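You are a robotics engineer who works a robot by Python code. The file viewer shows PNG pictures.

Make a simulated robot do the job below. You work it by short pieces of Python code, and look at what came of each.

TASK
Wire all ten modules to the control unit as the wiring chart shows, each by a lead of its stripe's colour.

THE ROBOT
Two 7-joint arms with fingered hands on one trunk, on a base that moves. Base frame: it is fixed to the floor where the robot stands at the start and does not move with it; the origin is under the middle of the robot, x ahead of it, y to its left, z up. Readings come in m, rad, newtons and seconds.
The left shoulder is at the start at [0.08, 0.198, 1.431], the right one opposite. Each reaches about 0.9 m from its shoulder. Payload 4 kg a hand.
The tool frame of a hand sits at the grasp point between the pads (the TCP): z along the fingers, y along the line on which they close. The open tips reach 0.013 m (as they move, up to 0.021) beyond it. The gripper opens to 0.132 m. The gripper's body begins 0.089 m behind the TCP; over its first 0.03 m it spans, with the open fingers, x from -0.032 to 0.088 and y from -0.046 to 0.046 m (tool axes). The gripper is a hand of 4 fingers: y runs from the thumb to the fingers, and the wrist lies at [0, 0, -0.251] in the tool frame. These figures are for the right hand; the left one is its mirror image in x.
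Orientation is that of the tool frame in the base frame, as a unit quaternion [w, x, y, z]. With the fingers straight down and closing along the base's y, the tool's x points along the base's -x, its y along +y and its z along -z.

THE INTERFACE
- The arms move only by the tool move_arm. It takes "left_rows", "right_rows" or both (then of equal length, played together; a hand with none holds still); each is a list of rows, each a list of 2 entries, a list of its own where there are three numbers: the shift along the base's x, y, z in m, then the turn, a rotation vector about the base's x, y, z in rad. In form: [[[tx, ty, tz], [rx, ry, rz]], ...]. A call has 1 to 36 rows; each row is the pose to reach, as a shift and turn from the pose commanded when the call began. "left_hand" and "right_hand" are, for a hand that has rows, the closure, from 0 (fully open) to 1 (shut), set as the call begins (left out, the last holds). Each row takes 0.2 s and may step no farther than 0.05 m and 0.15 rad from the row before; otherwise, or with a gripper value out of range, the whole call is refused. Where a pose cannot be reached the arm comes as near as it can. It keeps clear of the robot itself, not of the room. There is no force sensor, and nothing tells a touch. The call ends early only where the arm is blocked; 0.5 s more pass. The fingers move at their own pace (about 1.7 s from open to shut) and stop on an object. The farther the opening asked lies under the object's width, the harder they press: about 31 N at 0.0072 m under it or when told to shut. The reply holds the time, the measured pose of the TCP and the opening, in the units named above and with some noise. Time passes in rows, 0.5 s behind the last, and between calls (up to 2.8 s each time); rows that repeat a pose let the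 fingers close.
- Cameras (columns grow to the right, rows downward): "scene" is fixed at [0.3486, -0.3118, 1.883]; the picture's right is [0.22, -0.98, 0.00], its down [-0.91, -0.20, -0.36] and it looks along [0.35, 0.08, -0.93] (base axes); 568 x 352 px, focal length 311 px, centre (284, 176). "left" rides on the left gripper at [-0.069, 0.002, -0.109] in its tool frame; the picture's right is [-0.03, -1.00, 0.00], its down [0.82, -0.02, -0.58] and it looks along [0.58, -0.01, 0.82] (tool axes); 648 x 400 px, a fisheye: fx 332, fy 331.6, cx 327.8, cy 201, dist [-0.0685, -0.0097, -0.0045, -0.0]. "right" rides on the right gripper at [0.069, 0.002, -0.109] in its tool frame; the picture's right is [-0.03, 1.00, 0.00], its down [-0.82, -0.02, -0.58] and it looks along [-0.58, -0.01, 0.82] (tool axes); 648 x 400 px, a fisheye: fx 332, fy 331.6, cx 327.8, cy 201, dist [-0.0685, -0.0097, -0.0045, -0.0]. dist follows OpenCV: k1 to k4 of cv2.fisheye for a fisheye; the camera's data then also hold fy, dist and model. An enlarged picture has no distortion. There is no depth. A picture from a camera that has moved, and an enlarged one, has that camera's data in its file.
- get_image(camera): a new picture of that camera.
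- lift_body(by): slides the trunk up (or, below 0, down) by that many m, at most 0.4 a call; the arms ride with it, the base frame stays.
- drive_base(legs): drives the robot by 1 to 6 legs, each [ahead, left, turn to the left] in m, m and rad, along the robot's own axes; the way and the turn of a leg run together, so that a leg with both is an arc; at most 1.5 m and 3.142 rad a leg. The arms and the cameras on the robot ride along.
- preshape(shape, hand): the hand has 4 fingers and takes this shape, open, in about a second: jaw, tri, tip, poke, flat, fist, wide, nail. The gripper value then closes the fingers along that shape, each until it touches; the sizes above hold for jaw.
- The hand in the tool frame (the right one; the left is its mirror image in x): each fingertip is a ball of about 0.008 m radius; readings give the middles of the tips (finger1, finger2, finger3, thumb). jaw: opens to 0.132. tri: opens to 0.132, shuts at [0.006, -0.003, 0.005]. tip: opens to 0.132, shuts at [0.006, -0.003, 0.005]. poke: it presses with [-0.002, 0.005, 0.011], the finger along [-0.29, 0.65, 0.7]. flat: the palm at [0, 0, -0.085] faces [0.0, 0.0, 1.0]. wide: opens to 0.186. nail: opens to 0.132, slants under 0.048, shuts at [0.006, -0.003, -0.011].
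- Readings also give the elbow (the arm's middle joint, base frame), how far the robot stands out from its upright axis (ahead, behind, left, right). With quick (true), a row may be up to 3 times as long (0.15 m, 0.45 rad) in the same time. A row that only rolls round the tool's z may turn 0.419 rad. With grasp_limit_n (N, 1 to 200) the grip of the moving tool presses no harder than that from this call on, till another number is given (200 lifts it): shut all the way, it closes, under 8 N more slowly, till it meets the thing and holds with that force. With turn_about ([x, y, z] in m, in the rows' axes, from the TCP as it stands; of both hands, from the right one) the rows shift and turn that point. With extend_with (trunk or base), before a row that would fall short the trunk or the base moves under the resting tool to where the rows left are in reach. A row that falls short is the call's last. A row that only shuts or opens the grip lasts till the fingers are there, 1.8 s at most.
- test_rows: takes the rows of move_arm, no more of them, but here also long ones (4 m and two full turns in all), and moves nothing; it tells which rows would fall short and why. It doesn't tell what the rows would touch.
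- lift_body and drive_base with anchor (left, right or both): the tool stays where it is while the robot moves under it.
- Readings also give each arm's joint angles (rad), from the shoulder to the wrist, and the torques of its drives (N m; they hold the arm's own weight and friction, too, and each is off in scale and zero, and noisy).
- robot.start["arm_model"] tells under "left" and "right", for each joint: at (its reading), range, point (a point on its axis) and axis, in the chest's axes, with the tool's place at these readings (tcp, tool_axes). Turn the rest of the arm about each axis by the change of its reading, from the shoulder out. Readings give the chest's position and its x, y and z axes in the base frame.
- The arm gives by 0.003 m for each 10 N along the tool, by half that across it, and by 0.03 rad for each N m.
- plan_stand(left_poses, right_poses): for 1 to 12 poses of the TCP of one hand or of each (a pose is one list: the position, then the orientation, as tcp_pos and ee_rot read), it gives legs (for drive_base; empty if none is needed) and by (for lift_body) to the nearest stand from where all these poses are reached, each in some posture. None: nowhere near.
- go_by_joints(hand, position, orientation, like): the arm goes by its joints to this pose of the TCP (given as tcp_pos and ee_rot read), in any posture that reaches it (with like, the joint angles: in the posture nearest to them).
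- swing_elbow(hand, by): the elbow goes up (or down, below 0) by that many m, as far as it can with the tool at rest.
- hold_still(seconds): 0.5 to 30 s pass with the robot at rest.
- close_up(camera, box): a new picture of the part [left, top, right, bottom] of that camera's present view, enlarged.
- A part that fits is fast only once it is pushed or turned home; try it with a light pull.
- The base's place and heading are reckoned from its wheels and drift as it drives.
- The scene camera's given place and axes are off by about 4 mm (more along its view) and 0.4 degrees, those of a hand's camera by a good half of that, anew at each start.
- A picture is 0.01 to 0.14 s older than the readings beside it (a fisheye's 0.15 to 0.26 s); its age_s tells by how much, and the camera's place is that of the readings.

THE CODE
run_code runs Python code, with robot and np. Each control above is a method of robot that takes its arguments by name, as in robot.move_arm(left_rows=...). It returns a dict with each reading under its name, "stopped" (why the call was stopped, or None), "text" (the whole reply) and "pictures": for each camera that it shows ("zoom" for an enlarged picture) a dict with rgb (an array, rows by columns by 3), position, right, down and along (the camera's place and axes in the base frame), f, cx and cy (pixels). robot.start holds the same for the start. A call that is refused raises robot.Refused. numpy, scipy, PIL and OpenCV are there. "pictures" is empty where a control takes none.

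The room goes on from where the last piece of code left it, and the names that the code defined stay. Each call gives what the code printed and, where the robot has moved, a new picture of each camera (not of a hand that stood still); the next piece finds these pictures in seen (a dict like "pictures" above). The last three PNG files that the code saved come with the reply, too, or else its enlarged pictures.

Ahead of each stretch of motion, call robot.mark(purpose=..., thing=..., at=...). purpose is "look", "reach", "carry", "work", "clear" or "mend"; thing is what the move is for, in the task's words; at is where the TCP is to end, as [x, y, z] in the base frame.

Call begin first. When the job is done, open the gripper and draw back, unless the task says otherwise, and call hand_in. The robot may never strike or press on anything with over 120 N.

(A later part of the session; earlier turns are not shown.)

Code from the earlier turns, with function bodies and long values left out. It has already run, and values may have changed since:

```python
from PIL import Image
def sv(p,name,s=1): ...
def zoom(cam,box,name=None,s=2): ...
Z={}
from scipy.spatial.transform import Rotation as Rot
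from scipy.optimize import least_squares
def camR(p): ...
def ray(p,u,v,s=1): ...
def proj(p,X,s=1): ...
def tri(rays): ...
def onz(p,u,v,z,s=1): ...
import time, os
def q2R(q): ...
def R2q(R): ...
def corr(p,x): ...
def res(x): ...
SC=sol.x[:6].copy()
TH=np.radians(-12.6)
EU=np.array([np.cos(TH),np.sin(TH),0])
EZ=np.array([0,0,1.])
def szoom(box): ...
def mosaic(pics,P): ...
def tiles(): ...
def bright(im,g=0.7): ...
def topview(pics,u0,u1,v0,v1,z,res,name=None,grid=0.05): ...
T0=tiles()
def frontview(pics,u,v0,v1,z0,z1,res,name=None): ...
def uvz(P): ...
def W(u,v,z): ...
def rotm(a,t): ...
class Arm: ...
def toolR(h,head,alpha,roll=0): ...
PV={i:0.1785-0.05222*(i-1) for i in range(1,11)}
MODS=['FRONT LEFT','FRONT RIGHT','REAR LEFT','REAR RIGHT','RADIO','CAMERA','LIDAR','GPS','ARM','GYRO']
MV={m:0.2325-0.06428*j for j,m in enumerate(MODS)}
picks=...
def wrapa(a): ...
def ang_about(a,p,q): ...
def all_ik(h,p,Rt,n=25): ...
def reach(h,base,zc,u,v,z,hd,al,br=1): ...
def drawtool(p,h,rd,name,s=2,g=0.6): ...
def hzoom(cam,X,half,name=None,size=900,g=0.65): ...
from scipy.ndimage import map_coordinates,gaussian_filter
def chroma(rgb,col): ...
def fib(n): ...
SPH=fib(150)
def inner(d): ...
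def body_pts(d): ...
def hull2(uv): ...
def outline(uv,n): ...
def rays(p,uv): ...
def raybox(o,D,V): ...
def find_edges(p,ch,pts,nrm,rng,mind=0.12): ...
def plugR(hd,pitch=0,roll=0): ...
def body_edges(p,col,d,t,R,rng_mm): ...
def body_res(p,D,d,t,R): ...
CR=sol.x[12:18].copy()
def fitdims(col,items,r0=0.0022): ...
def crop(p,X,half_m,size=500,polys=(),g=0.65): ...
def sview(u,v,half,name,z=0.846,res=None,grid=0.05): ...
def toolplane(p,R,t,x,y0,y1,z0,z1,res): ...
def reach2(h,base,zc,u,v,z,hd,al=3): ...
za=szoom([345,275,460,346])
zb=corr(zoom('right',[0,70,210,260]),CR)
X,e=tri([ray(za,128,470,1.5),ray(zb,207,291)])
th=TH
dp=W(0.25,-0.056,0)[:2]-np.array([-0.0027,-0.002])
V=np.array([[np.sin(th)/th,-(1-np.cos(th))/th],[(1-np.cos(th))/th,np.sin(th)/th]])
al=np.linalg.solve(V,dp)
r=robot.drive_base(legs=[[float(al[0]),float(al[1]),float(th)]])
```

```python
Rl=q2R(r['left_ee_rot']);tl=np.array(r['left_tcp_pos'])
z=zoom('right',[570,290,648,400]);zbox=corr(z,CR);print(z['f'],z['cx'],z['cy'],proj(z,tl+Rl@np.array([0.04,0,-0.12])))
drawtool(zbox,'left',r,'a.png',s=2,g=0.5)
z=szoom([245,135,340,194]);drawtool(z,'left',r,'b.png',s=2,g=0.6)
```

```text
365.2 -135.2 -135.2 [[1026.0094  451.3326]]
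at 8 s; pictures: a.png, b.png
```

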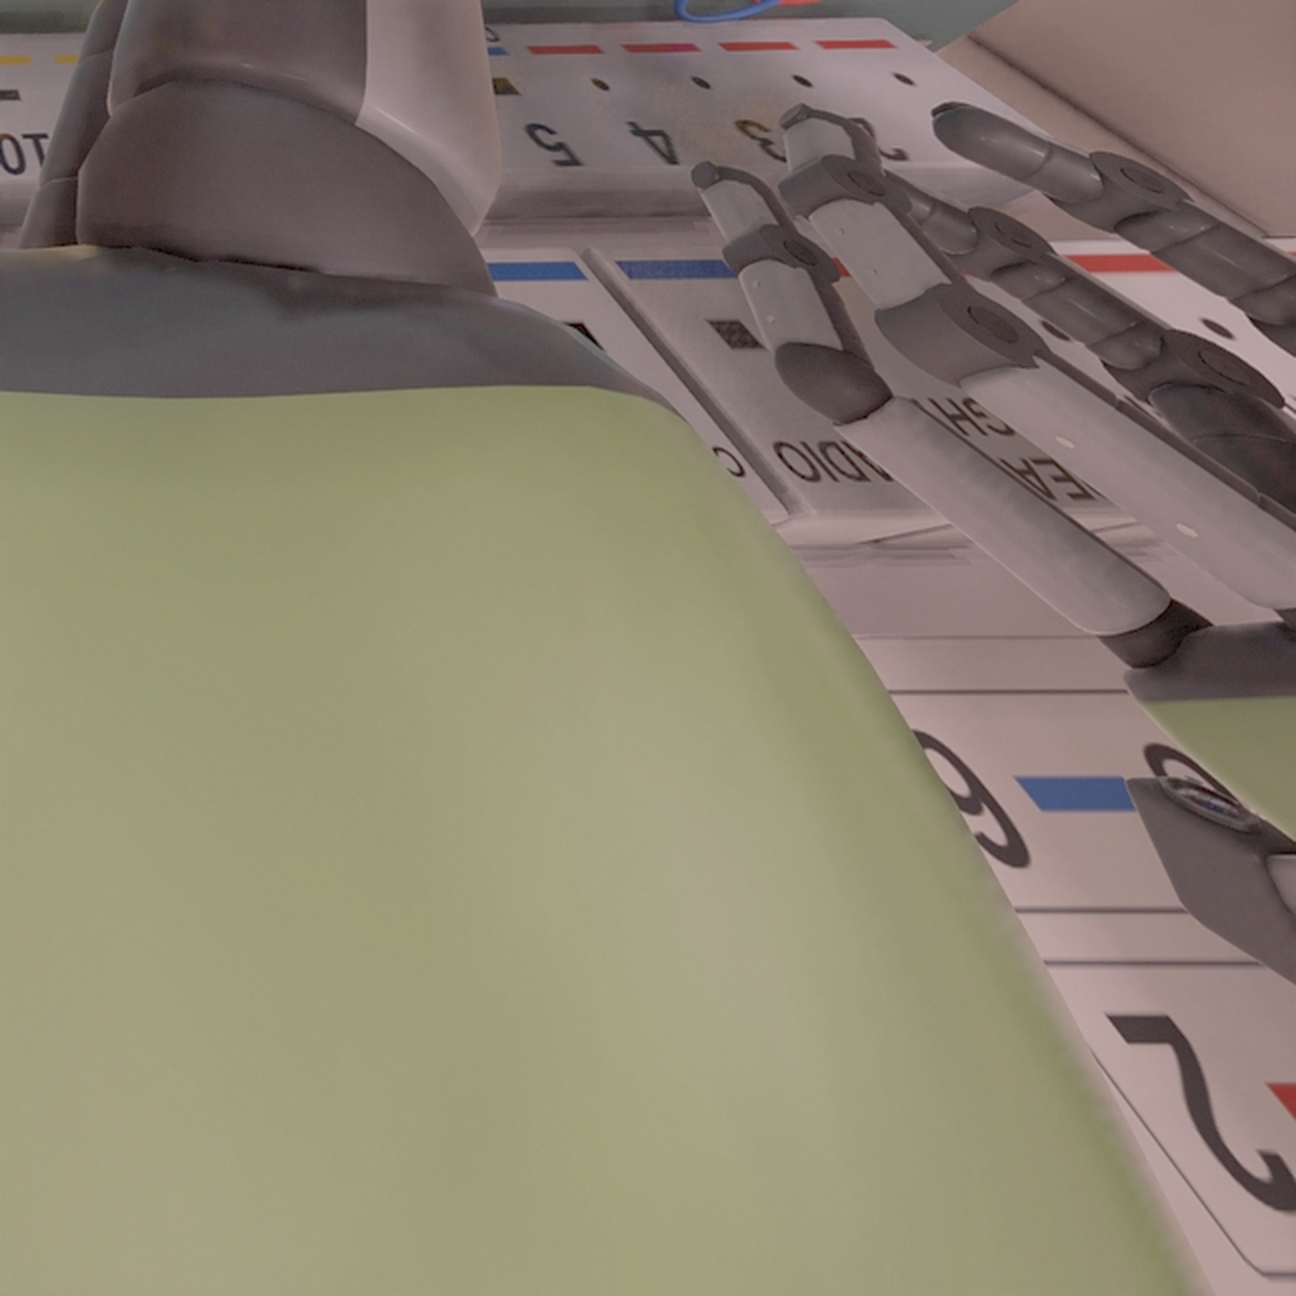

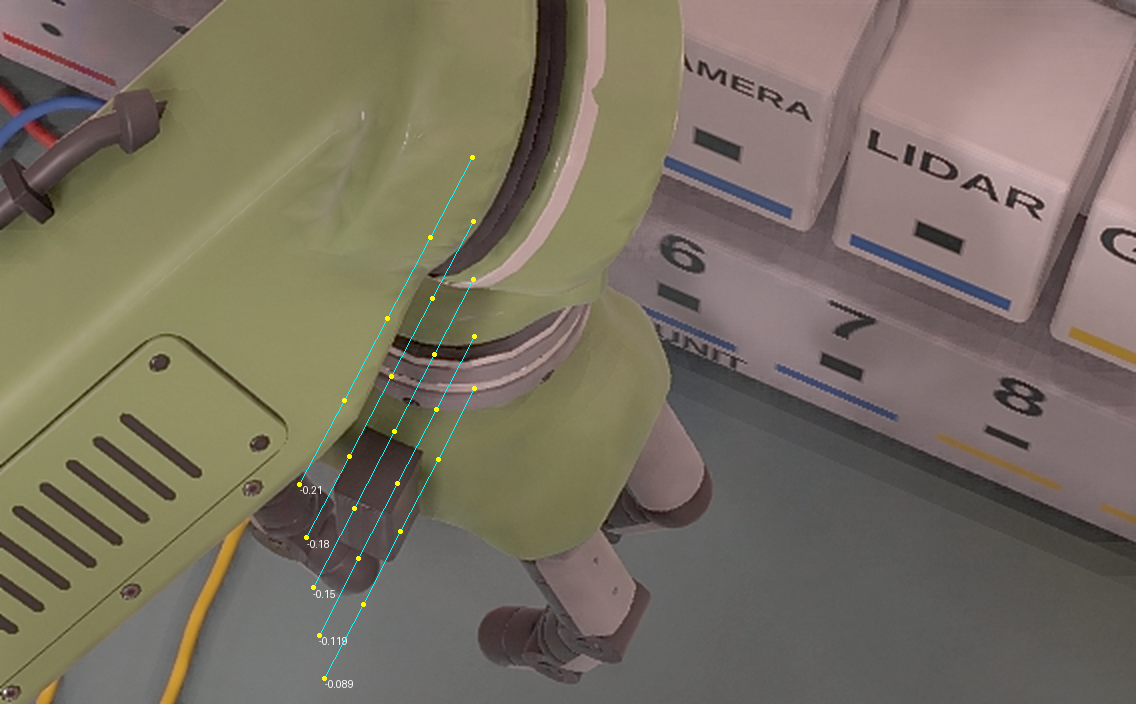

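```python
DIM={'R':dict(L=.028,W=.014,H=.0125,r=.0027),'B':dict(L=.028,W=.016,H=.0125,r=.0027),'Y':dict(L=.028,W=.016,H=.0125,r=.0027)}
CAL={'scene':np.zeros(6),'left':np.zeros(6),'right':np.zeros(6)}   # corrections in the camera's own axes
R_=camR(robot.start['pictures']['scene']);CAL['scene']=np.r_[R_.T@SC[:3],R_.T@SC[3:]]
RK=dict(u=0.838,v=-0.0565,yaw=0.0,zl=0.8855,zu=0.991,du=0.0,dv=0.0,pl=0.05222,pu=0.06428,swl=0.0393,shl=0.0055,sdl=0.0195,swu=0.047,shu=0.007,sdu=0.022,
        rd=0.0068,bw=0.0135,bh=0.009,yw=0.0138,yh=0.0058,zp=0.848)
COLS='RRRRBBBYYY'
def campose(p,x):
    R=p['R0'];return p['t0']+R@x[:3],R@Rot.from_rotvec(x[3:6]).as_matrix()
def tag(p,cam):
    p=dict(p);p['cam']=cam;p['t0']=np.array(p['position'],float);p['R0']=camR(p);return recal(p)
def recal(p,x=None):
    t,R=campose(p,CAL[p['cam']] if x is None else x);p['position']=t;p['right'],p['down'],p['along']=R.T;return p
def full(cam): return tag(robot.get_image(camera=cam)['pictures'][cam],cam)
def zoomat(p0,X,half_m,minhalf=27):
    """enlarged picture round X, from the camera whose present full picture is p0"""
    X=np.atleast_2d(X);cam=p0['cam'];H,Wd=p0['rgb'].shape[:2]
    if ((X-p0['position'])@p0['along']).min()<0.02: return None
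    P=(X[:,None]+half_m*SPH[None,::5]).reshape(-1,3);uv=proj(p0,P);lo=uv.min(0);hi=uv.max(0);c=(lo+hi)/2;hs=np.maximum((hi-lo)/2,minhalf)
    if cam=='scene': hs=np.maximum(hs,[47.5,29.5])
    if c[0]<-15 or c[0]>Wd+15 or c[1]<-25 or c[1]>H+15: return None
    x0=np.clip(c[0]-hs[0],0,Wd-20);x1=np.clip(c[0]+hs[0],20,Wd);y0=np.clip(c[1]-hs[1],0,H-20);y1=np.clip(c[1]+hs[1],20,H)
    try: return tag(zoom(cam,[int(x0),int(y0),int(x1),int(y1)]),cam)
    except robot.Refused as e: print('refused',e);return None
def panel(rk,row):
    a=TH+rk['yaw'];n=np.array([np.cos(a),np.sin(a),0]);l=np.array([-np.sin(a),np.cos(a),0])
    o=W(rk['u'],rk['v'],rk['zl']) if row==0 else W(rk['u'],rk['v'],rk['zu'])+rk['du']*n+rk['dv']*l
    return o,n,l
def socket(row,i,rk=None):
    rk=rk or RK;o,n,l=panel(rk,row);return o+l*(5.5-i)*(rk['pl'] if row==0 else rk['pu'])
def shape(rk,kind,row,i):
    """centre (3D), half width, half height, round?"""
    c=socket(row,i,rk);s='l' if row==0 else 'u';col=COLS[i-1]
    if kind=='stripe': return c-EZ*rk['sd'+s],rk['sw'+s]/2,rk['sh'+s]/2,False
    if col=='R': return c,rk['rd']/2,rk['rd']/2,True
    k=col.lower();return c,rk[k+'w']/2,rk[k+'h']/2,False
def shape_pts(rk,kind,row,i,corners=False):
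    c,a,b,rnd=shape(rk,kind,row,i);o,n,l=panel(rk,row)
    if rnd:
        t=np.linspace(0,2*np.pi,24,endpoint=False);N=np.c_[np.cos(t),np.sin(t)];Q=N*a
    elif corners: Q=np.array([[a,b],[-a,b],[-a,-b],[a,-b]]);N=Q*0
    else:
        s=np.linspace(-1,1,9)*(a-0.0012);t=np.linspace(-1,1,5)*(b-0.0012)
        Q=np.r_[np.c_[s,s*0+b],np.c_[s,s*0-b],np.c_[t*0+a,t],np.c_[t*0-a,t]];N=np.r_[[[0,1]]*9,[[0,-1]]*9,[[1,0]]*5,[[-1,0]]*5].astype(float)
    B=np.array([l,EZ]);return c+Q@B,N@B,N
def getch(p,key):
    if 'ch'+key not in p:
        if key=='K': p['chK']=-np.log(gaussian_filter(p['rgb'].astype(np.float32).mean(2),0.7)+60)
        else: p['ch'+key]=gaussian_filter(chroma(p['rgb'],key),0.8)
    return p['ch'+key]
def find_edges2(ch,pts,nrm,rng,mind):
    s=np.arange(-rng-4,rng+4.01,0.5);X=pts[:,None]+nrm[:,None]*s[None,:,None]
    v=map_coordinates(ch,[X[...,1]-.5,X[...,0]-.5],order=1,mode='nearest')
    g=v[:,:-8]-v[:,8:];sm=s[4:-4];gw=g*(1-0.3*np.abs(sm)/max(rng,1))
    i=gw.argmax(1);gm=g[np.arange(len(i)),i];ok=(gm>mind)&(i>1)&(i<len(sm)-2);off=np.zeros(len(i))
    for k in np.where(ok)[0]:
        lo=max(i[k]-5,0);w=np.clip(g[k,lo:i[k]+6]-0.5*gm[k],0,None);off[k]=(w*sm[lo:i[k]+6]).sum()/w.sum()
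    H,Wd=ch.shape;E=pts+nrm*off[:,None];ok&=(E[:,0]>4)&(E[:,0]<Wd-4)&(E[:,1]>4)&(E[:,1]<H-4)
    return E,ok
def camdirs(p,uv):
    d=np.c_[(uv[:,0]-p['cx'])/p['f'],(uv[:,1]-p['cy'])/p['f'],np.ones(len(uv))];return d/np.linalg.norm(d,axis=1)[:,None]
def shape_edges(p,rk,kind,row,i,rng_mm):
    P,N,N2=shape_pts(rk,kind,row,i);o,n,l=panel(rk,row);uv=proj(p,P)
    t=proj(p,P+1e-4*np.cross(n,N))-uv;t/=np.linalg.norm(t,axis=1)[:,None];nn=np.c_[t[:,1],-t[:,0]]
    nn*=np.sign(((proj(p,P+1e-4*N)-uv)*nn).sum(1))[:,None]
    pxmm=p['f']/((P.mean(0)-p['position'])@p['along'])/1000
    E,ok=find_edges2(getch(p,COLS[i-1] if kind=='stripe' else 'K'),uv,nn,max(2,rng_mm*pxmm),0.12 if kind=='stripe' else 0.15)
    return camdirs(p,E[ok]),N2[ok]
def shape_res(t,R,Dc,N2,rk,kind,row,i):
    c,a,b,rnd=shape(rk,kind,row,i);o,n,l=panel(rk,row);D=Dc@R.T;X=t+D*(((c-t)@n)/(D@n))[:,None]-c;q=np.c_[X@l,X[:,2]]
    if rnd: r_=np.linalg.norm(q,axis=1)-a
    else: r_=(q*N2).sum(1)-np.abs(N2)@[a,b]
    T=np.cross(n,N2@np.array([l,EZ]));m=np.cross(D,T);m/=np.linalg.norm(m,axis=1)[:,None]
    return r_*np.abs((m*(N2@np.array([l,EZ]))).sum(1))
def plug_edges(p,col,t,R,rng_mm,d=None):
    d=d or DIM[col];pts,n=outline(proj(p,t+body_pts(d)@R.T),100)
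    pxmm=p['f']/((t-p['position'])@p['along'])/1000
    E,ok=find_edges2(getch(p,col),pts,n,max(2,rng_mm*pxmm),0.13);return camdirs(p,E[ok])
PL={}
for k,(u,v,hd) in picks.items():
    h=TH+np.radians(hd);PL[k]=(W(u,v,0.848)+0.014*np.array([np.cos(h),np.sin(h),0]),plugR(h))
def fit_flat(p,col,t,R,rngs=(4,3,2,1,0.6)):
    x=np.array([t[0],t[1],np.arctan2(R[1,0],R[0,0])]);z=t[2]
    for rng in rngs:
        D=plug_edges(p,col,np.r_[x[:2],z],plugR(x[2]),rng)@camR(p).T
        if len(D)<15: return t,R,0,9
        s=least_squares(lambda x:1000*body_res(p,D,DIM[col],np.r_[x[:2],z],plugR(x[2])),x,loss='cauchy',f_scale=rng/4,x_scale=[.001,.001,.05]);x=s.x
    return np.r_[x[:2],z],plugR(x[2]),int((np.abs(s.fun)<0.25).sum()),np.median(np.abs(s.fun))
# plug places from the first scene tiles
T0=[dict(p,cam='scene') for p in T0]
for k in PL:
    best=max(T0,key=lambda p:min(*proj(p,PL[k][0]-0.014*PL[k][1][:,0])[0],*(np.array([568,352])-proj(p,PL[k][0]-0.014*PL[k][1][:,0])[0])))
    t,R,n,e=fit_flat(best,k[0],*PL[k]);PL[k]=(t,R);print(k,uvz(t),round(np.degrees(wrapa(np.arctan2(R[1,0],R[0,0])-TH)),1),n,round(e,2))
FP={c:full(c) for c in('scene','left','right')}
VW=[]
for c in('left','right','scene'):
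    for k,(t,R) in PL.items():
        z=zoomat(FP[c],t-0.014*R[:,0],0.028)
        if z is None: continue
        t2,R2,n,e=fit_flat(z,k[0],t,R,(6,5,3,2,1,0.6))
        if n>55: VW.append(dict(p=z,plug=k,pose=c+'0'));print(c,k,n,round(e,2),uvz(t2-t)*1000,round(z['f']))
Image.fromarray(FP['scene']['rgb'][:8,:8]).save('a.png')
```

```text
R1a [ 0.7998 -0.0554  0.848 ] -96.5 48 0.22
R1b [ 0.7663 -0.0423  0.848 ] -96.1 42 0.28
Y1a [0.7175 0.2591 0.848 ] 106.3 44 0.31
Y1b [0.6843 0.2481 0.848 ] 105.7 44 0.27
B1a [0.6068 0.2364 0.848 ] 139.6 79 0.04
B1b [0.5835 0.2122 0.848 ] 142.8 62 0.07
B2a [0.603  0.1468 0.848 ] 178.8 59 0.14
B2b [0.6028 0.1065 0.848 ] 174.4 67 0.11
Y2a [0.5722 0.0292 0.848 ] -173.6 54 0.23
Y2b [ 0.5762 -0.0048  0.848 ] -173.5 58 0.15
R2a [0.5173 0.0337 0.848 ] 104.3 60 0.18
R2b [0.4828 0.0255 0.848 ] 102.9 53 0.18
R3a [ 0.5638 -0.2688  0.848 ] -85.8 59 0.15
R3b [ 0.5327 -0.2692  0.848 ] -86.6 64 0.16
R4a [ 0.6264 -0.1453  0.848 ] 94.7 40 0.28
R4b [ 0.602  -0.1424  0.848 ] 86.6 53 0.19
B3a [ 0.7199 -0.1659  0.848 ] 56.0 76 0.08
B3b [ 0.6925 -0.1447  0.848 ] 57.5 76 0.1
Y3a [ 0.7499 -0.2568  0.848 ] 30.7 42 0.27
Y3b [ 0.7625 -0.2868  0.848 ] 26.2 55 0.22
left R1b 77 0.1 [ 3.616  -1.1006  0.    ] 2343
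left Y1a 70 0.1 [2.485  0.4039 0.    ] 344
left Y1b 91 0.05 [ 2.5501 -0.3527  0.    ] 1009
left B1a 89 0.07 [ 2.4305 -0.0113  0.    ] 1495
left B1b 89 0.07 [ 2.7655 -0.3429  0.    ] 1784
left R2b 88 0.05 [ 2.9049 -2.1747  0.    ] 2417
left B3a 64 0.06 [ 2.8977 -4.1506  0.    ] 2382
left Y3a 70 0.04 [ 4.7413 -0.6945  0.    ] 1639
left Y3b 69 0.05 [ 5.2917 -0.2302  0.    ] 1317
right R1b 65 0.05 [4.4471 5.1702 0.    ] 1284
right Y2a 67 0.1 [2.3713 0.7532 0.    ] 1122
right Y2b 62 0.1 [2.6413 0.4674 0.    ] 973
right R2a 71 0.1 [2.9729 1.1236 0.    ] 334
right R2b 70 0.1 [2.8487 0.7607 0.    ] 355
right R3b 72 0.04 [ 4.0314 -0.2053  0.    ] 2003
right R4b 93 0.06 [3.892  0.5867 0.    ] 1637
right Y3a 81 0.04 [4.9608 0.9699 0.    ] 2417
right Y3b 92 0.05 [5.0062 0.7325 0.    ] 2417
scene Y1a 56 0.18 [0.2465 0.1391 0.    ] 1858
scene B1a 82 0.06 [-0.0602  0.0031  0.    ] 1858
scene Y2a 61 0.11 [ 0.1347 -0.1683  0.    ] 1858
scene Y2b 62 0.14 [ 0.0592 -0.1319  0.    ] 1858
scene R2a 62 0.13 [0.1816 0.0599 0.    ] 1858
scene R2b 66 0.14 [ 0.0478 -0.0416  0.    ] 1858
scene R3a 71 0.14 [0.5752 0.0315 0.    ] 1858
scene R3b 68 0.15 [ 0.2933 -0.0347  0.    ] 1858
scene R4a 58 0.21 [-0.2992  0.105   0.    ] 1858
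scene R4b 68 0.13 [0.1356 0.0145 0.    ] 1858
scene B3a 58 0.15 [ 0.13   -0.1067  0.    ] 1858
scene Y3a 71 0.14 [-0.0482 -0.0578  0.    ] 1858
scene Y3b 62 0.17 [-0.0617  0.0579  0.    ] 1858
at 8 s; pictures: a.png
```

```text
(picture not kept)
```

```python
from scipy.sparse import lil_matrix
for p in T0:
    if 'R0' not in p:
        p['t0']=np.array(robot.start['pictures']['scene']['position']);p['R0']=camR(robot.start['pictures']['scene'])
def inpic(p,X,m=6):
    X=np.atleast_2d(X);uv=proj(p,X);H,Wd=p['rgb'].shape[:2]
    return bool(((X-p['position'])@p['along']).min()>0.02 and uv.min()>m and uv[:,0].max()<Wd-m and uv[:,1].max()<H-m)
VW=[v for v in VW if v['p']['cam']!='scene']
for k,(t,R) in PL.items():
    best=max(T0,key=lambda p:min(*proj(p,t-0.014*R[:,0])[0],*(np.array([568,352])-proj(p,t-0.014*R[:,0])[0])))
    VW.append(dict(p=best,plug=k,pose='scene0'))
for row in(0,1):
    for i in range(1,11):
        c=socket(row,i)-0.01*EZ
        best=max(T0,key=lambda p:min(*proj(p,c)[0],*(np.array([568,352])-proj(p,c)[0])))
        for kind in('stripe','hole'): VW.append(dict(p=best,feat=(kind,row,i),pose='scene0'))
# move the world by the drift found
dU=0.0035
for k in PL: PL[k]=(PL[k][0]+dU*EU,PL[k][1])
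RK['u']+=dU;CAL['scene'][:3]+=T0[0]['R0'].T@(dU*EU)
for p in T0: recal(p)
ims=[]
for row,i in((0,10),(0,9),(0,5),(0,4),(0,3),(0,2),(0,1),(1,10),(1,6),(1,5),(1,3)):
    z=zoomat(FP['right'],socket(row,i)-0.01*EZ,0.032)
    if z is None: continue
    ims.append(crop(z,socket(row,i)-0.01*EZ,0.045,300,[(shape_pts(RK,k,row,i,True)[0],(0,255,0),False) for k in('stripe','hole')]));Z['rk',row,i]=z
print([k for k in Z if k[0]=='rk'])
def sheet(ims,n,name):
    ims=list(ims)
    while len(ims)%n: ims.append(np.zeros_like(ims[0]))
    Image.fromarray(np.vstack([np.hstack(ims[j:j+n]) for j in range(0,len(ims),n)])).save(name)
sheet(ims,4,'a.png')
```

```text
[('rk', 0, 10), ('rk', 0, 9), ('rk', 0, 5), ('rk', 0, 4), ('rk', 0, 3), ('rk', 0, 2), ('rk', 0, 1), ('rk', 1, 10), ('rk', 1, 6), ('rk', 1, 5), ('rk', 1, 3)]
at 8 s; pictures: a.png
```

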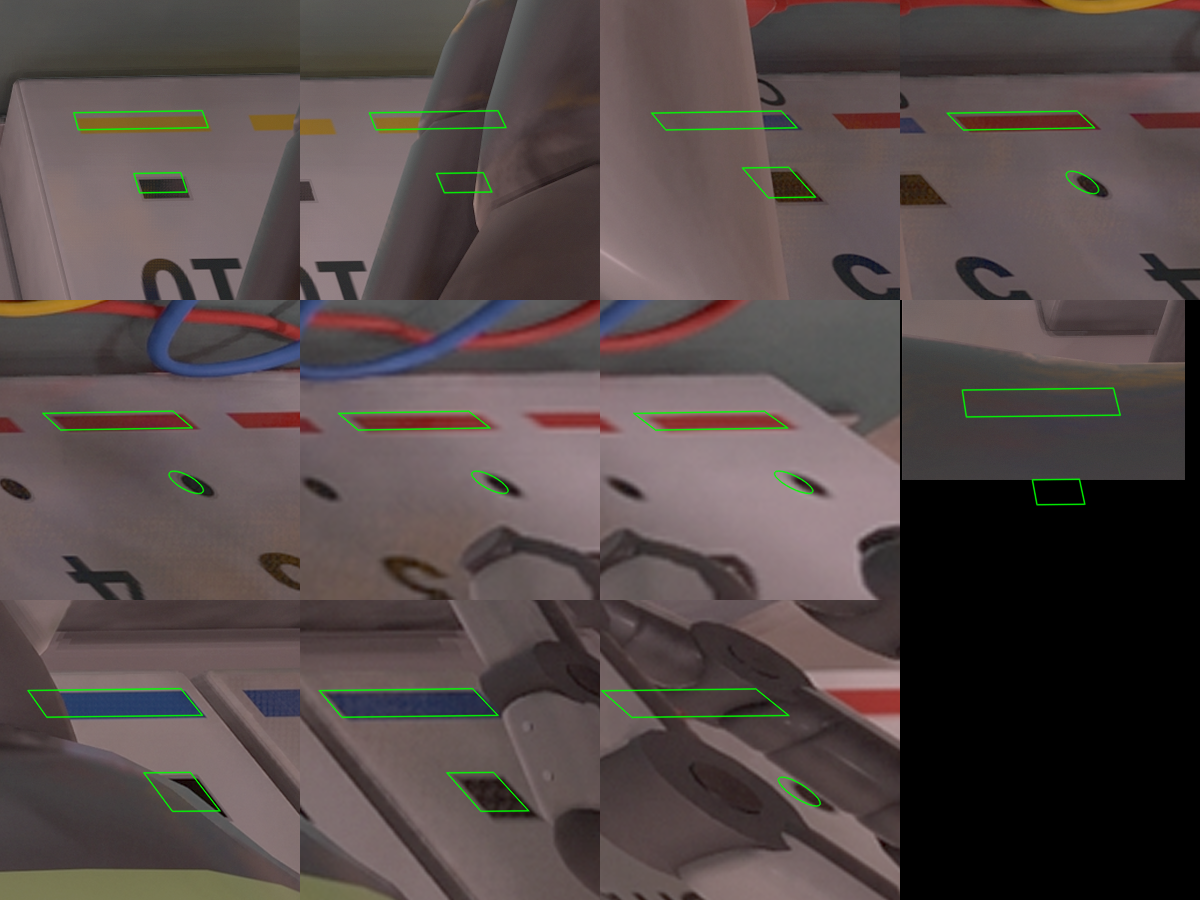

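```python
RK['hoff']=0.0006;RK['zl']+=0.0014;RK['zu']+=0.001;RK['sdl']+=0.0014;RK['sdu']+=0.001
def shape(rk,kind,row,i):
    c=socket(row,i,rk);s='l' if row==0 else 'u';col=COLS[i-1]
    if kind=='stripe': return c-EZ*rk['sd'+s],rk['sw'+s]/2,rk['sh'+s]/2,False
    c=c-rk['hoff']*EU
    if col=='R': return c,rk['rd']/2,rk['rd']/2,True
    k=col.lower();return c,rk[k+'w']/2,rk[k+'h']/2,False
for key,kinds in(((0,10),'sh'),((0,4),'sh'),((0,3),'sh'),((0,2),'sh'),((1,5),'sh'),((1,6),'s')):
    for kk in kinds: VW.append(dict(p=Z[('rk',)+key],feat=({'s':'stripe','h':'hole'}[kk],)+key,pose='right0'))
BIAS={'sR':0.,'sB':0.,'sY':0.,'sK':0.,'hR':0.,'hB':0.,'hY':0.,'hK':0.}  # outward edge bias, px
POSE={}
def bundle(rngs=(3,2,1,0.6),verbose=True,fix=()):
    global PL
    names=[];x0=[];pri=[];
    def add(n,v,mu,sg):
        names.append(n);x0.append(v);pri.append((mu,sg if n[0] not in fix else 1e-9))
    for c in CAL:
        for j in range(6): add(('cal',c,j),CAL[c][j],0,(0.01 if c=='scene' else 0.0025) if j<3 else (0.01 if c=='scene' else 0.004))
    for k,v in RK.items(): add(('rk',k),v,0 if k in('du','dv') else v,0.002 if k in('du','dv') else 0.01)
    for c in DIM:
        for k,v in DIM[c].items(): add(('dim',c,k),v,v,0.002)
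    for k,v in BIAS.items(): add(('b',k),v,0,0.7)
    for k in sorted({v['plug'] for v in VW if 'plug' in v}):
        t,R=PL[k]
        for j,v in enumerate((t[0],t[1],np.arctan2(R[1,0],R[0,0]))): add(('pl',k,j),v,v,1.)
    for k in sorted({v['pose'] for v in VW if v['p']['cam']!='scene'}):
        for j in range(6): add(('po',k,j),POSE.get(k,np.zeros(6))[j],0,0.0002 if j<3 else 0.001)
    idx={n:i for i,n in enumerate(names)};x=np.array(x0,float);mu,sg=np.array(pri).T
    def un(x):
        rk={k:x[idx['rk',k]] for k in RK};dim={c:{k:x[idx['dim',c,k]] for k in DIM[c]} for c in DIM};return rk,dim
    def vpose(v,x):
        c=v['p']['cam'];cal=x[idx['cal',c,0]:idx['cal',c,0]+6]
        if c!='scene': cal=cal+x[idx['po',v['pose'],0]:idx['po',v['pose'],0]+6]
        return cal
    def vplug(v,x,rk,dim):
        j=idx['pl',v['plug'],0];return np.array([x[j],x[j+1],rk['zp']+(dim[v['plug'][0]]['H']-0.0125)/2]),plugR(x[j+2])
    def vres(v,x,rk,dim):
        p=v['p'];t,R=campose(p,vpose(v,x));s='s' if p['cam']=='scene' else 'h'
        if 'plug' in v:
            col=v['plug'][0];tp,Rp=vplug(v,x,rk,dim);r_=raybox(t,v['D']@R.T,tp+inner(dim[col])@Rp.T)-dim[col]['r'];X=tp
        else:
            kind,row,i=v['feat'];col=COLS[i-1] if kind=='stripe' else 'K';r_=shape_res(t,R,v['D'],v['N'],rk,kind,row,i);X=socket(row,i,rk)
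        dist=np.linalg.norm(X-t);pm=dist/min(p['f'],2000)
        return (r_-x[idx['b',s+col]]*pm)/np.hypot(0.6*pm,0.00005)
    for rng in rngs:
        rk,dim=un(x);act=[]
        for v in VW:
            p=recal(v['p'],vpose(v,x))
            if 'plug' in v: v['D']=plug_edges(p,v['plug'][0],*vplug(v,x,rk,dim),rng,dim[v['plug'][0]])[::2]
            else: v['D'],v['N']=shape_edges(p,rk,*v['feat'],rng)
            if len(v['D'])>=8: act.append(v)
        for it in range(3):
            rk,dim=un(x);A=np.diag(1/sg**2);b=-(x-mu)/sg**2;allr=[]
            for v in act:
                c=v['p']['cam'];dep=[idx['cal',c,j] for j in range(6)];s='s' if c=='scene' else 'h'
                if 'plug' in v: col=v['plug'][0];dep+=[idx['pl',v['plug'],j] for j in range(3)]+[idx['dim',col,k] for k in DIM[col]]+[idx['rk','zp'],idx['b',s+col]]
                else:
                    kind,row,i=v['feat'];col=COLS[i-1] if kind=='stripe' else 'K';q='l' if row==0 else 'u'
                    ks=['u','v','yaw','z'+q,'p'+q]+(['du','dv'] if row else [])+(['sd'+q,'sw'+q,'sh'+q] if kind=='stripe' else ['hoff']+{'R':['rd'],'B':['bw','bh'],'Y':['yw','yh']}[COLS[i-1]])
                    dep+=[idx['rk',k] for k in ks]+[idx['b',s+col]]
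                r0=vres(v,x,rk,dim);J=np.zeros((len(r0),len(dep)))
                for m,j in enumerate(dep):
                    x2=x.copy();x2[j]+=1e-6;J[:,m]=(vres(v,x2,*(un(x2) if names[j][0] in('rk','dim') else (rk,dim)))-r0)/1e-6
                if c!='scene': dep+=[idx['po',v['pose'],j] for j in range(6)];J=np.c_[J,J[:,:6]]
                w=1/(1+(r0/max(1.5,rng*2))**2)*min(1,8/len(r0))
                A[np.ix_(dep,dep)]+=J.T@(J*w[:,None]);b[dep]-=J.T@(w*r0);v['res']=np.median(np.abs(r0));allr.append(v['res'])
            x=x+np.linalg.solve(A,b)
    sd=np.sqrt(np.diag(np.linalg.inv(A)));rk,dim=un(x);RK.update(rk)
    for c in DIM: DIM[c].update(dim[c])
    for c in CAL: CAL[c]=x[idx['cal',c,0]:idx['cal',c,0]+6].copy()
    for k in BIAS: BIAS[k]=x[idx['b',k]]
    for v in VW:
        if 'plug' in v: PL[v['plug']]=vplug(v,x,rk,dim)
        if v['p']['cam']!='scene': POSE[v['pose']]=x[idx['po',v['pose'],0]:idx['po',v['pose'],0]+6].copy()
    if verbose:
        for c in CAL: print(c,CAL[c]*1000,'+-',np.round(sd[idx['cal',c,0]:idx['cal',c,0]+6]*1000,2))
        print({k:(round(v*1000,2),round(sd[idx['rk',k]]*1000,2)) for k,v in RK.items()})
        print({c:{k:round(v*1000,2) for k,v in DIM[c].items()} for c in DIM},{k:round(v,2) for k,v in BIAS.items()})
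        print('median res',np.median(allr),'bad',[(v.get('plug',v.get('feat')),v['pose'],round(v['res'],1)) for v in act if v['res']>1.5])
t=time.time();bundle();print(time.time()-t)
```

```text
scene [  4.4183 -10.5953  -0.8195  -7.1056 -11.9791  -1.5766] +- [2.42 3.1  5.04 2.38 1.75 2.41]
left [-0.9762  1.2088  0.864   0.8461  1.8594  3.6487] +- [2.03 1.94 1.8  1.44 1.84 2.22]
right [-0.8245  0.7139  0.6349  4.6505 -0.8519  0.8273] +- [2.09 1.93 1.79 1.37 1.74 2.18]
{'u': (np.float64(840.63), np.float64(2.25)), 'v': (np.float64(-57.92), np.float64(2.16)), 'yaw': (np.float64(1.92), np.float64(2.57)), 'zl': (np.float64(885.6), np.float64(2.15)), 'zu': (np.float64(990.69), np.float64(1.85)), 'du': (np.float64(0.78), np.float64(0.3)), 'dv': (np.float64(-0.03), np.float64(0.16)), 'pl': (np.float64(52.14), np.float64(0.31)), 'pu': (np.float64(64.19), np.float64(0.39)), 'swl': (np.float64(39.14), np.float64(0.28)), 'shl': (np.float64(5.17), np.float64(0.16)), 'sdl': (np.float64(19.92), np.float64(0.17)), 'swu': (np.float64(46.09), np.float64(0.33)), 'shu': (np.float64(6.0), np.float64(0.27)), 'sdu': (np.float64(22.83), np.float64(0.27)), 'rd': (np.float64(6.41), np.float64(0.27)), 'bw': (np.float64(12.79), np.float64(0.27)), 'bh': (np.float64(7.95), np.float64(0.47)), 'yw': (np.float64(13.11), np.float64(0.19)), 'yh': (np.float64(5.54), np.float64(0.18)), 'zp': (np.float64(847.87), np.float64(2.29)), 'hoff': (np.float64(0.2), np.float64(0.1))}
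{'R': {'L': np.float64(27.57), 'W': np.float64(13.72), 'H': np.float64(13.29), 'r': np.float64(3.05)}, 'B': {'L': np.float64(27.56), 'W': np.float64(15.68), 'H': np.float64(12.6), 'r': np.float64(2.87)}, 'Y': {'L': np.float64(27.29), 'W': np.float64(15.98), 'H': np.float64(12.82), 'r': np.float64(2.93)}} {'sR': np.float64(0.58), 'sB': np.float64(0.36), 'sY': np.float64(0.46), 'sK': np.float64(0.36), 'hR': np.float64(-0.01), 'hB': np.float64(0.43), 'hY': np.float64(-0.01), 'hK': np.float64(0.21)}
median res 0.30245691445538114 bad []
2.5776548385620117
at 8 s; pictures: none, as the robot has not moved
```

```python
FP={c:full(c) for c in('scene','left','right')}
ims=[];TIPZ={}
for h in('left','right'):
    R=q2R(r[h+'_ee_rot']);t=np.array(r[h+'_tcp_pos'])
    for j,f in enumerate(r[h+'_fingertips']):
        X=t+R@np.array(f);z=zoomat(FP[h],X,0.014);TIPZ[h,j]=(z,X)
        ims.append(crop(z,X,0.016,380,[(X+0.008*fib(600),(0,255,0),True)],g=0.45))
sheet(ims,4,'a.png')
```

```text
at 8 s; pictures: a.png
```

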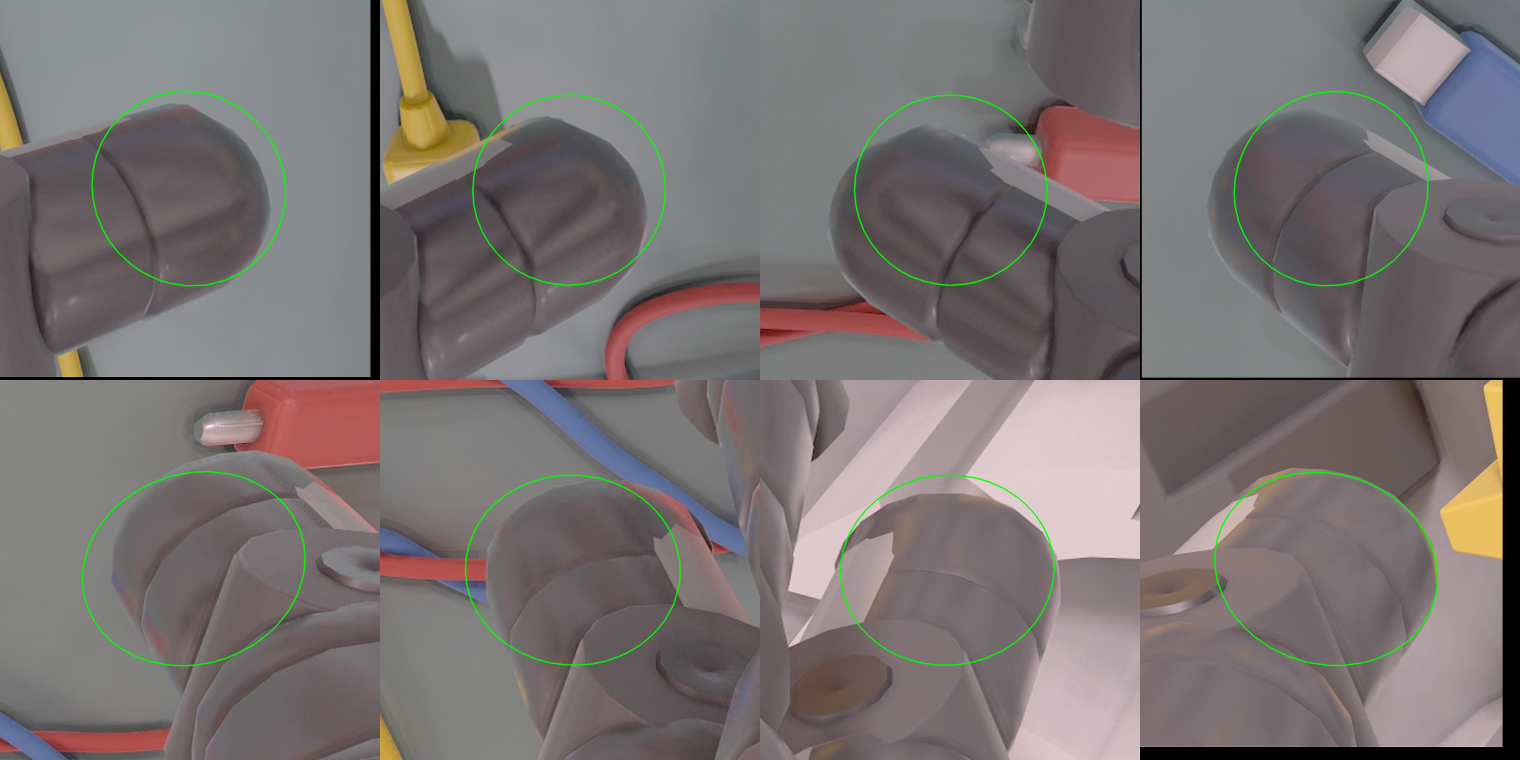

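```python
off={('left',0):(-21,15),('left',1):(-25,20),('left',2):(-21,25),('left',3):(-21,19),('right',0):(35,-14),('right',1):(26,8),('right',2):(-3,18),('right',3):(-5,0)}
TIPOBS=[]
for (h,j),(dx,dy) in off.items():
    z,X=TIPZ[h,j];hp=0.016*z['f']/((X-z['position'])@z['along']);uv=proj(z,X)+np.array([dx,dy])*hp/190
    f=np.array(r[h+'_fingertips'][j]);F=np.abs(np.array(r[h+'_fingertips'])).mean(0);nom=np.array([0.018*np.sign(f[0]),F[1]*np.sign(f[1]),0.0052])
    Xn=np.array(r[h+'_tcp_pos'])+q2R(r[h+'_ee_rot'])@nom
    TIPOBS.append((h,camdirs(z,uv)[0],z['R0'].T@(Xn-z['t0'])))
import inspect
def tipres(h,cal):
    R=Rot.from_rotvec(cal[3:]).as_matrix();return np.concatenate([np.cross(Xc-cal[:3],R@d) for hh,d,Xc in TIPOBS if hh==h])/0.0006
def bundle(rngs=(3,2,1,0.6),verbose=True,fix=()):
    names=[];x0=[];pri=[]
    def add(n,v,mu,sg):
        names.append(n);x0.append(v);pri.append((v,1e-8) if n[0] in fix else (mu,sg))
    for c in CAL:
        for j in range(6): add(('cal',c,j),CAL[c][j],0,(0.01 if c=='scene' else 0.0025) if j<3 else (0.01 if c=='scene' else 0.004))
    for k,v in RK.items(): add(('rk',k),v,0 if k in('du','dv') else v,0.002 if k in('du','dv') else 0.01)
    for c in DIM:
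        for k,v in DIM[c].items(): add(('dim',c,k),v,v,0.002)
    for k,v in BIAS.items(): add(('b',k),v,0,0.7)
    for k in sorted({v['plug'] for v in VW if 'plug' in v}):
        t,R=PL[k]
        for j,v in enumerate((t[0],t[1],np.arctan2(R[1,0],R[0,0]))): add(('pl',k,j),v,v,1.)
    for k in sorted({v['pose'] for v in VW if v['p']['cam']!='scene'}):
        for j in range(6): add(('po',k,j),POSE.get(k,np.zeros(6))[j],0,0.00025 if j<3 else 0.0015)
    idx={n:i for i,n in enumerate(names)};x=np.array(x0,float);mu,sg=np.array(pri).T
    def un(x):
        rk={k:float(x[idx['rk',k]]) for k in RK};dim={c:{k:float(x[idx['dim',c,k]]) for k in DIM[c]} for c in DIM};return rk,dim
    def vpose(v,x):
        c=v['p']['cam'];cal=x[idx['cal',c,0]:idx['cal',c,0]+6]
        if c!='scene': cal=cal+x[idx['po',v['pose'],0]:idx['po',v['pose'],0]+6]
        return cal
    def vplug(v,x,rk,dim):
        j=idx['pl',v['plug'],0];return np.array([x[j],x[j+1],rk['zp']+(dim[v['plug'][0]]['H']-0.0125)/2]),plugR(x[j+2])
    def vres(v,x,rk,dim):
        p=v['p'];t,R=campose(p,vpose(v,x));s='s' if p['cam']=='scene' else 'h'
        if 'plug' in v:
            col=v['plug'][0];tp,Rp=vplug(v,x,rk,dim);r_=raybox(t,v['D']@R.T,tp+inner(dim[col])@Rp.T)-dim[col]['r'];X=tp
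        else:
            kind,row,i=v['feat'];col=COLS[i-1] if kind=='stripe' else 'K';r_=shape_res(t,R,v['D'],v['N'],rk,kind,row,i);X=socket(row,i,rk)
        dist=np.linalg.norm(X-t);pm=dist/min(p['f'],2000)
        return (r_-x[idx['b',s+col]]*pm)/np.hypot(0.6*pm,0.00005)
    for rng in rngs:
        rk,dim=un(x);act=[]
        for v in VW:
            if v.get('done') and rng>0.7: act.append(v);continue
            p=recal(v['p'],vpose(v,x))
            if 'plug' in v: v['D']=plug_edges(p,v['plug'][0],*vplug(v,x,rk,dim),rng,dim[v['plug'][0]])[::2]
            else: v['D'],v['N']=shape_edges(p,rk,*v['feat'],rng)
            if len(v['D'])>=8: act.append(v)
        for it in range(3):
            rk,dim=un(x);A=np.diag(1/sg**2);b=-(x-mu)/sg**2;allr=[]
            for h in('left','right'):
                j=idx['cal',h,0];r0=tipres(h,x[j:j+6]);J=np.array([(tipres(h,x[j:j+6]+1e-6*e)-r0)/1e-6 for e in np.eye(6)]).T
                A[j:j+6,j:j+6]+=J.T@J;b[j:j+6]-=J.T@r0
            for v in act:
                c=v['p']['cam'];dep=[idx['cal',c,j] for j in range(6)];s='s' if c=='scene' else 'h'
                if 'plug' in v: col=v['plug'][0];dep+=[idx['pl',v['plug'],j] for j in range(3)]+[idx['dim',col,k] for k in DIM[col]]+[idx['rk','zp'],idx['b',s+col]]
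                else:
                    kind,row,i=v['feat'];col=COLS[i-1] if kind=='stripe' else 'K';q='l' if row==0 else 'u'
                    ks=['u','v','yaw','z'+q,'p'+q]+(['du','dv'] if row else [])+(['sd'+q,'sw'+q,'sh'+q] if kind=='stripe' else ['hoff']+{'R':['rd'],'B':['bw','bh'],'Y':['yw','yh']}[COLS[i-1]])
                    dep+=[idx['rk',k] for k in ks]+[idx['b',s+col]]
                r0=vres(v,x,rk,dim);J=np.zeros((len(r0),len(dep)))
                for m,j in enumerate(dep):
                    x2=x.copy();x2[j]+=1e-6;J[:,m]=(vres(v,x2,*(un(x2) if names[j][0] in('rk','dim') else (rk,dim)))-r0)/1e-6
                if c!='scene': dep+=[idx['po',v['pose'],j] for j in range(6)];J=np.c_[J,J[:,:6]]
                w=1/(1+(r0/max(1.5,rng*2))**2)*min(1,8/len(r0))
                A[np.ix_(dep,dep)]+=J.T@(J*w[:,None]);b[dep]-=J.T@(w*r0);v['res']=np.median(np.abs(r0));allr.append(v['res'])
            x=x+np.linalg.solve(A,b)
    for v in act: v['done']=True
    sd=np.sqrt(np.diag(np.linalg.inv(A)));rk,dim=un(x);RK.update(rk)
    for c in DIM: DIM[c].update(dim[c])
    for c in CAL: CAL[c]=x[idx['cal',c,0]:idx['cal',c,0]+6].copy()
    for k in BIAS: BIAS[k]=float(x[idx['b',k]])
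    for v in VW:
        if 'plug' in v: PL[v['plug']]=vplug(v,x,rk,dim)
        if v['p']['cam']!='scene': POSE[v['pose']]=x[idx['po',v['pose'],0]:idx['po',v['pose'],0]+6].copy()
    if verbose:
        for c in CAL: print(c,np.round(CAL[c]*1000,2),'+-',np.round(sd[idx['cal',c,0]:idx['cal',c,0]+6]*1000,2))
        print(' '.join('%s=%.2f(%.2f)'%(k,v*1000,sd[idx['rk',k]]*1000) for k,v in RK.items()))
        print({c:{k:round(v*1000,2) for k,v in DIM[c].items()} for c in DIM},{k:round(v,2) for k,v in BIAS.items()})
        print('median res %.2f'%np.median(allr),'bad',[(v.get('plug',v.get('feat')),v['pose'],round(float(v['res']),1)) for v in act if v['res']>1.5])
bundle()
print(tipres('left',CAL['left']).round(1),tipres('right',CAL['right']).round(1))
```

```text
scene [  5.87  -9.46   3.52  -6.82 -11.47  -0.28] +- [1.64 2.58 1.52 2.37 1.55 1.6 ]
left [ 1.   -0.53  2.3   0.77  1.19  4.29] +- [0.39 0.36 0.66 1.71 1.81 1.86]
right [-1.23  0.09  3.06  4.33 -1.36  1.84] +- [0.46 0.37 0.51 1.66 1.71 1.65]
u=841.07(0.65) v=-59.94(0.63) yaw=0.48(1.66) zl=884.01(0.66) zu=988.81(0.67) du=0.75(0.30) dv=-0.04(0.16) pl=51.99(0.09) pu=64.02(0.11) swl=39.03(0.17) shl=5.15(0.16) sdl=19.86(0.13) swu=45.96(0.20) shu=5.98(0.27) sdu=22.77(0.24) rd=6.39(0.27) bw=12.75(0.26) bh=7.92(0.47) yw=13.08(0.17) yh=5.52(0.17) zp=846.35(0.59) hoff=0.21(0.10)
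{'R': {'L': 27.5, 'W': 13.68, 'H': 13.27, 'r': 3.05}, 'B': {'L': 27.47, 'W': 15.63, 'H': 12.58, 'r': 2.86}, 'Y': {'L': 27.2, 'W': 15.94, 'H': 12.79, 'r': 2.92}} {'sR': 0.58, 'sB': 0.36, 'sY': 0.46, 'sK': 0.36, 'hR': -0.01, 'hB': 0.43, 'hY': -0.01, 'hK': 0.21}
median res 0.30 bad []
[-0.1  0.5  0.1  0.2 -0.   0.   0.3 -0.7 -0.  -0.5 -0.3  0. ] [ 0.5  0.3 -0.2 -0.7 -0.1  0.4 -0.5  0.  -0.3  0.3 -0.4  0.1]
at 8 s; pictures: none, as the robot has not moved
```

```python
RB={'right':np.diag([-1.,1,-1]),'left':np.diag([1.,-1,-1])}
PIN={'right':np.array([-0.018,0,0.0052]),'left':np.array([0.018,0,0.0052])}
def s2pose(h,s):
    R=plugR(TH+np.radians(s[3]),np.radians(s[4]),np.radians(s[5]))@RB[h];return W(*s[:3])-R@PIN[h],R
def pose2s(h,p,R,near=0):
    y,pt,ro=Rot.from_matrix(R@RB[h]).as_euler('ZYX');hd=np.degrees(y-TH);hd=near+(hd-near+180)%360-180
    return np.r_[uvz(p+R@PIN[h]),hd,-np.degrees(pt),np.degrees(ro)]
RD=r
CAMT={}
for h in('left','right'):
    sg=1 if h=='right' else -1
    A=np.array([[-0.03,1,0],[-0.82,-0.02,-0.58],[-0.58,-0.01,0.82]])
def meas(h): return np.array(RD[h+'_tcp_pos']),q2R(RD[h+'_ee_rot'])
CMD={'left':pose2s('left',*meas('left'),-180),'right':pose2s('right',*meas('right'),0)}
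def ms(h): return pose2s(h,*meas(h),CMD[h][3])
def spath(h,way,vmax=0.04,wmax=0.135,blend=0.02,ease=2,slow=None):
    """states from CMD through the waypoints, corners rounded; slow=(dist,step) near the end"""
    P=np.array([CMD[h]]+[np.array(w,float) for w in way]);k=np.degrees(wmax)
    sc_=np.array([1/vmax]*3+[1/k]*3);L=np.array([max(np.linalg.norm(d[:3])/vmax,np.linalg.norm(d[3:])/k,1e-6) for d in np.diff(P,axis=0)])
    c=np.r_[0,np.cumsum(L)];n=600;tt=np.linspace(0,c[-1],n);D=np.array([np.interp(tt,c,P[:,j]) for j in range(6)]).T
    if len(P)>2 and blend>0:
        w=int(min(n/6,max(1,blend/vmax/c[-1]*n)))
        E=np.r_[2*D[0]-D[w:0:-1],D,2*D[-1]-D[-2:-w-2:-1]];D=np.array([np.convolve(E[:,j],np.ones(2*w+1)/(2*w+1),'valid') for j in range(6)]).T
    T=np.array([s2pose(h,s)[0] for s in D]);dl=np.maximum(np.linalg.norm(np.diff(T,axis=0),axis=1),np.linalg.norm(np.diff(D[:,:3],axis=0),axis=1));da=np.linalg.norm(np.diff(D[:,3:],axis=0),axis=1)
    cost=np.maximum(dl/vmax,da/k);cc=np.cumsum(cost)
    if ease: cost=cost/np.clip(np.sqrt(np.minimum(cc+0.05,cc[-1]-cc+0.05)/ease*1.6),0.25,1)
    if slow:
        rem=np.cumsum(dl[::-1])[::-1];cost=np.where(rem<slow[0],np.maximum(cost,dl/slow[1]),cost)
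    cc=np.r_[0,np.cumsum(cost)];m=max(1,int(np.ceil(cc[-1])))
    return np.array([np.interp(np.linspace(0,cc[-1],m+1)[1:],cc,D[:,j]) for j in range(6)]).T
def torows(h,St):
    p0,R0=s2pose(h,CMD[h]);out=[]
    for s in St:
        p,R=s2pose(h,s);out.append([[float(x) for x in p-p0],[float(x) for x in Rot.from_matrix(R@R0.T).as_rotvec()]])
    return out
LOG=[]
def play(St,opening=None,quiet=False,**kw):
    """St: {hand: states}; opening: {hand: m}"""
    global RD
    St={h:np.atleast_2d(s) for h,s in St.items()};n=max(len(s) for s in St.values())
    St={h:np.r_[s,np.repeat(s[-1:],n-len(s),0)] for h,s in St.items()}
    for a in range(0,n,36):
        k={h+'_rows':torows(h,s[a:a+36]) for h,s in St.items()}
        if a==0:
            for h,o in (opening or {}).items(): k[h+'_hand']=float(np.clip(1-o/0.132,0,1))
        RD=robot.move_arm(**k,**kw);LOG.append({x:y for x,y in RD.items() if x!='pictures'})
        for h,s in St.items(): CMD[h]=s[min(a+36,n)-1].copy()
        if RD['stopped']:
            print('STOPPED',RD['stopped']);print(RD['text'])
            for h in St: CMD[h]=ms(h)
            return False
    if not quiet:
        for h in St: show(h)
    return True
def show(h):
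    m=ms(h);e=m-CMD[h];print(h,'t=%.1f'%RD['time'],np.round(m[:3],4),np.round(m[3:],1),'err mm',np.round(e[:3]*1000,1),'deg',np.round(e[3:],1),'w=%.1f'%(1000*RD[h+'_width']),'q',np.round(RD[h+'_joint angles'],2))
def check(h,St):
    St=np.atleast_2d(St);St=St[np.unique(np.linspace(0,len(St)-1,min(36,len(St))).astype(int))]
    return robot.test_rows(**{h+'_rows':torows(h,St)})['text']
def mark(purpose,thing,h,s): robot.mark(purpose=purpose,thing=thing,at=[round(float(x),4) for x in s2pose(h,s)[0]])
def phd(R): return float(np.degrees(wrapa(np.arctan2(R[1,0],R[0,0])-TH)))
def ztab(): return RK['zp']-0.00625
ALPHA=2.5;PD=0.020;PH=0.0105
def grasp_state(t,R,near,pd=None):
    P=uvz(t-(pd or PD)*R[:,0]);hd=phd(R);hd=near+(hd-near+180)%360-180
    return np.array([P[0],P[1],ztab()+PH,hd,ALPHA,0])
g=grasp_state(*PL['Y3b'],0);print(g,CMD)
pre=g+[0,0,0.04,0,0,0]
St=spath('right',[pre+[-0.02,-0.01,0.04,0,0,0],pre]);print(len(St),check('right',St))
mark('reach','yellow lead, plug for port 10','right',g)
play({'right':St},{'right':0.020});print(RD['right_fingertips'],RD['stands out'])
```

```text
[ 0.7475 -0.2983  0.8506 25.9964  2.5     0.    ] {'left': array([   0.6954,   -0.0764,    0.9824, -180.0296,    0.2404,   -0.0887]), 'right': array([ 0.538 , -0.4318,  0.9807, -0.2573, -0.2405,  0.0882])}
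9 every row is in reach
right fingertips at the last pose, as now bent (base frame): [[0.611, -0.389, 0.891], [0.646, -0.381, 0.892], [0.68, -0.525, 0.892], [0.645, -0.533, 0.891]]
right t=10.1 [ 0.7457 -0.2987  0.8905] [25.9  2.7  0.1] err mm [-1.7 -0.4 -0.1] deg [-0.1  0.2  0.1] w=19.3 q [ 0.15 -0.08  0.44  1.42  2.41  2.18  0.21]
[[0.018, 0.0096, 0.0037], [-0.0187, 0.0101, 0.0028], [-0.0177, -0.0102, 0.0035], [0.018, -0.0164, 0.0037]] [0.553, 0.275, 0.289, 0.316]
at 10 s; pictures: scene, right
```

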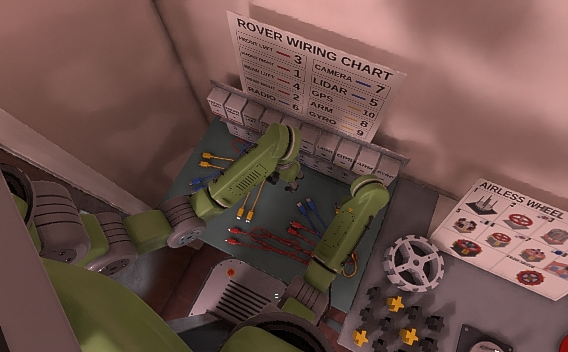

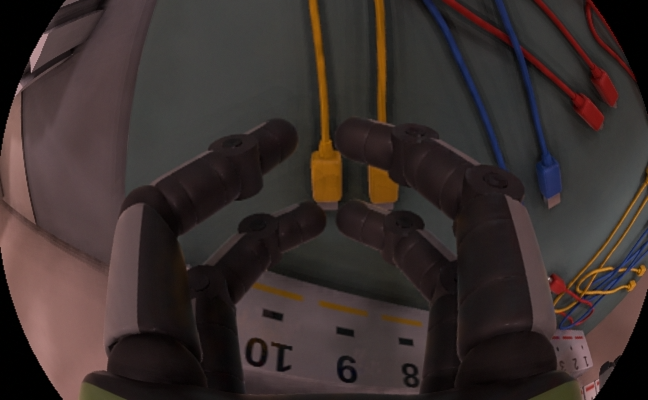

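```python
x=robot.get_image(camera='right');print(x['text'])
FP={c:full(c) for c in('scene','left','right')}
Image.fromarray(bright(FP['right']['rgb'],0.6)).resize((1296,800),Image.LANCZOS).save('a.png')
z=zoomat(FP['left'],[meas('right')[0]+[0,0,0.03]],0.09);Image.fromarray(bright(z['rgb'],0.6)).resize((1000,1000),Image.LANCZOS).save('b.png')
```

```text
taken
at 10 s; pictures: a.png, b.png
```

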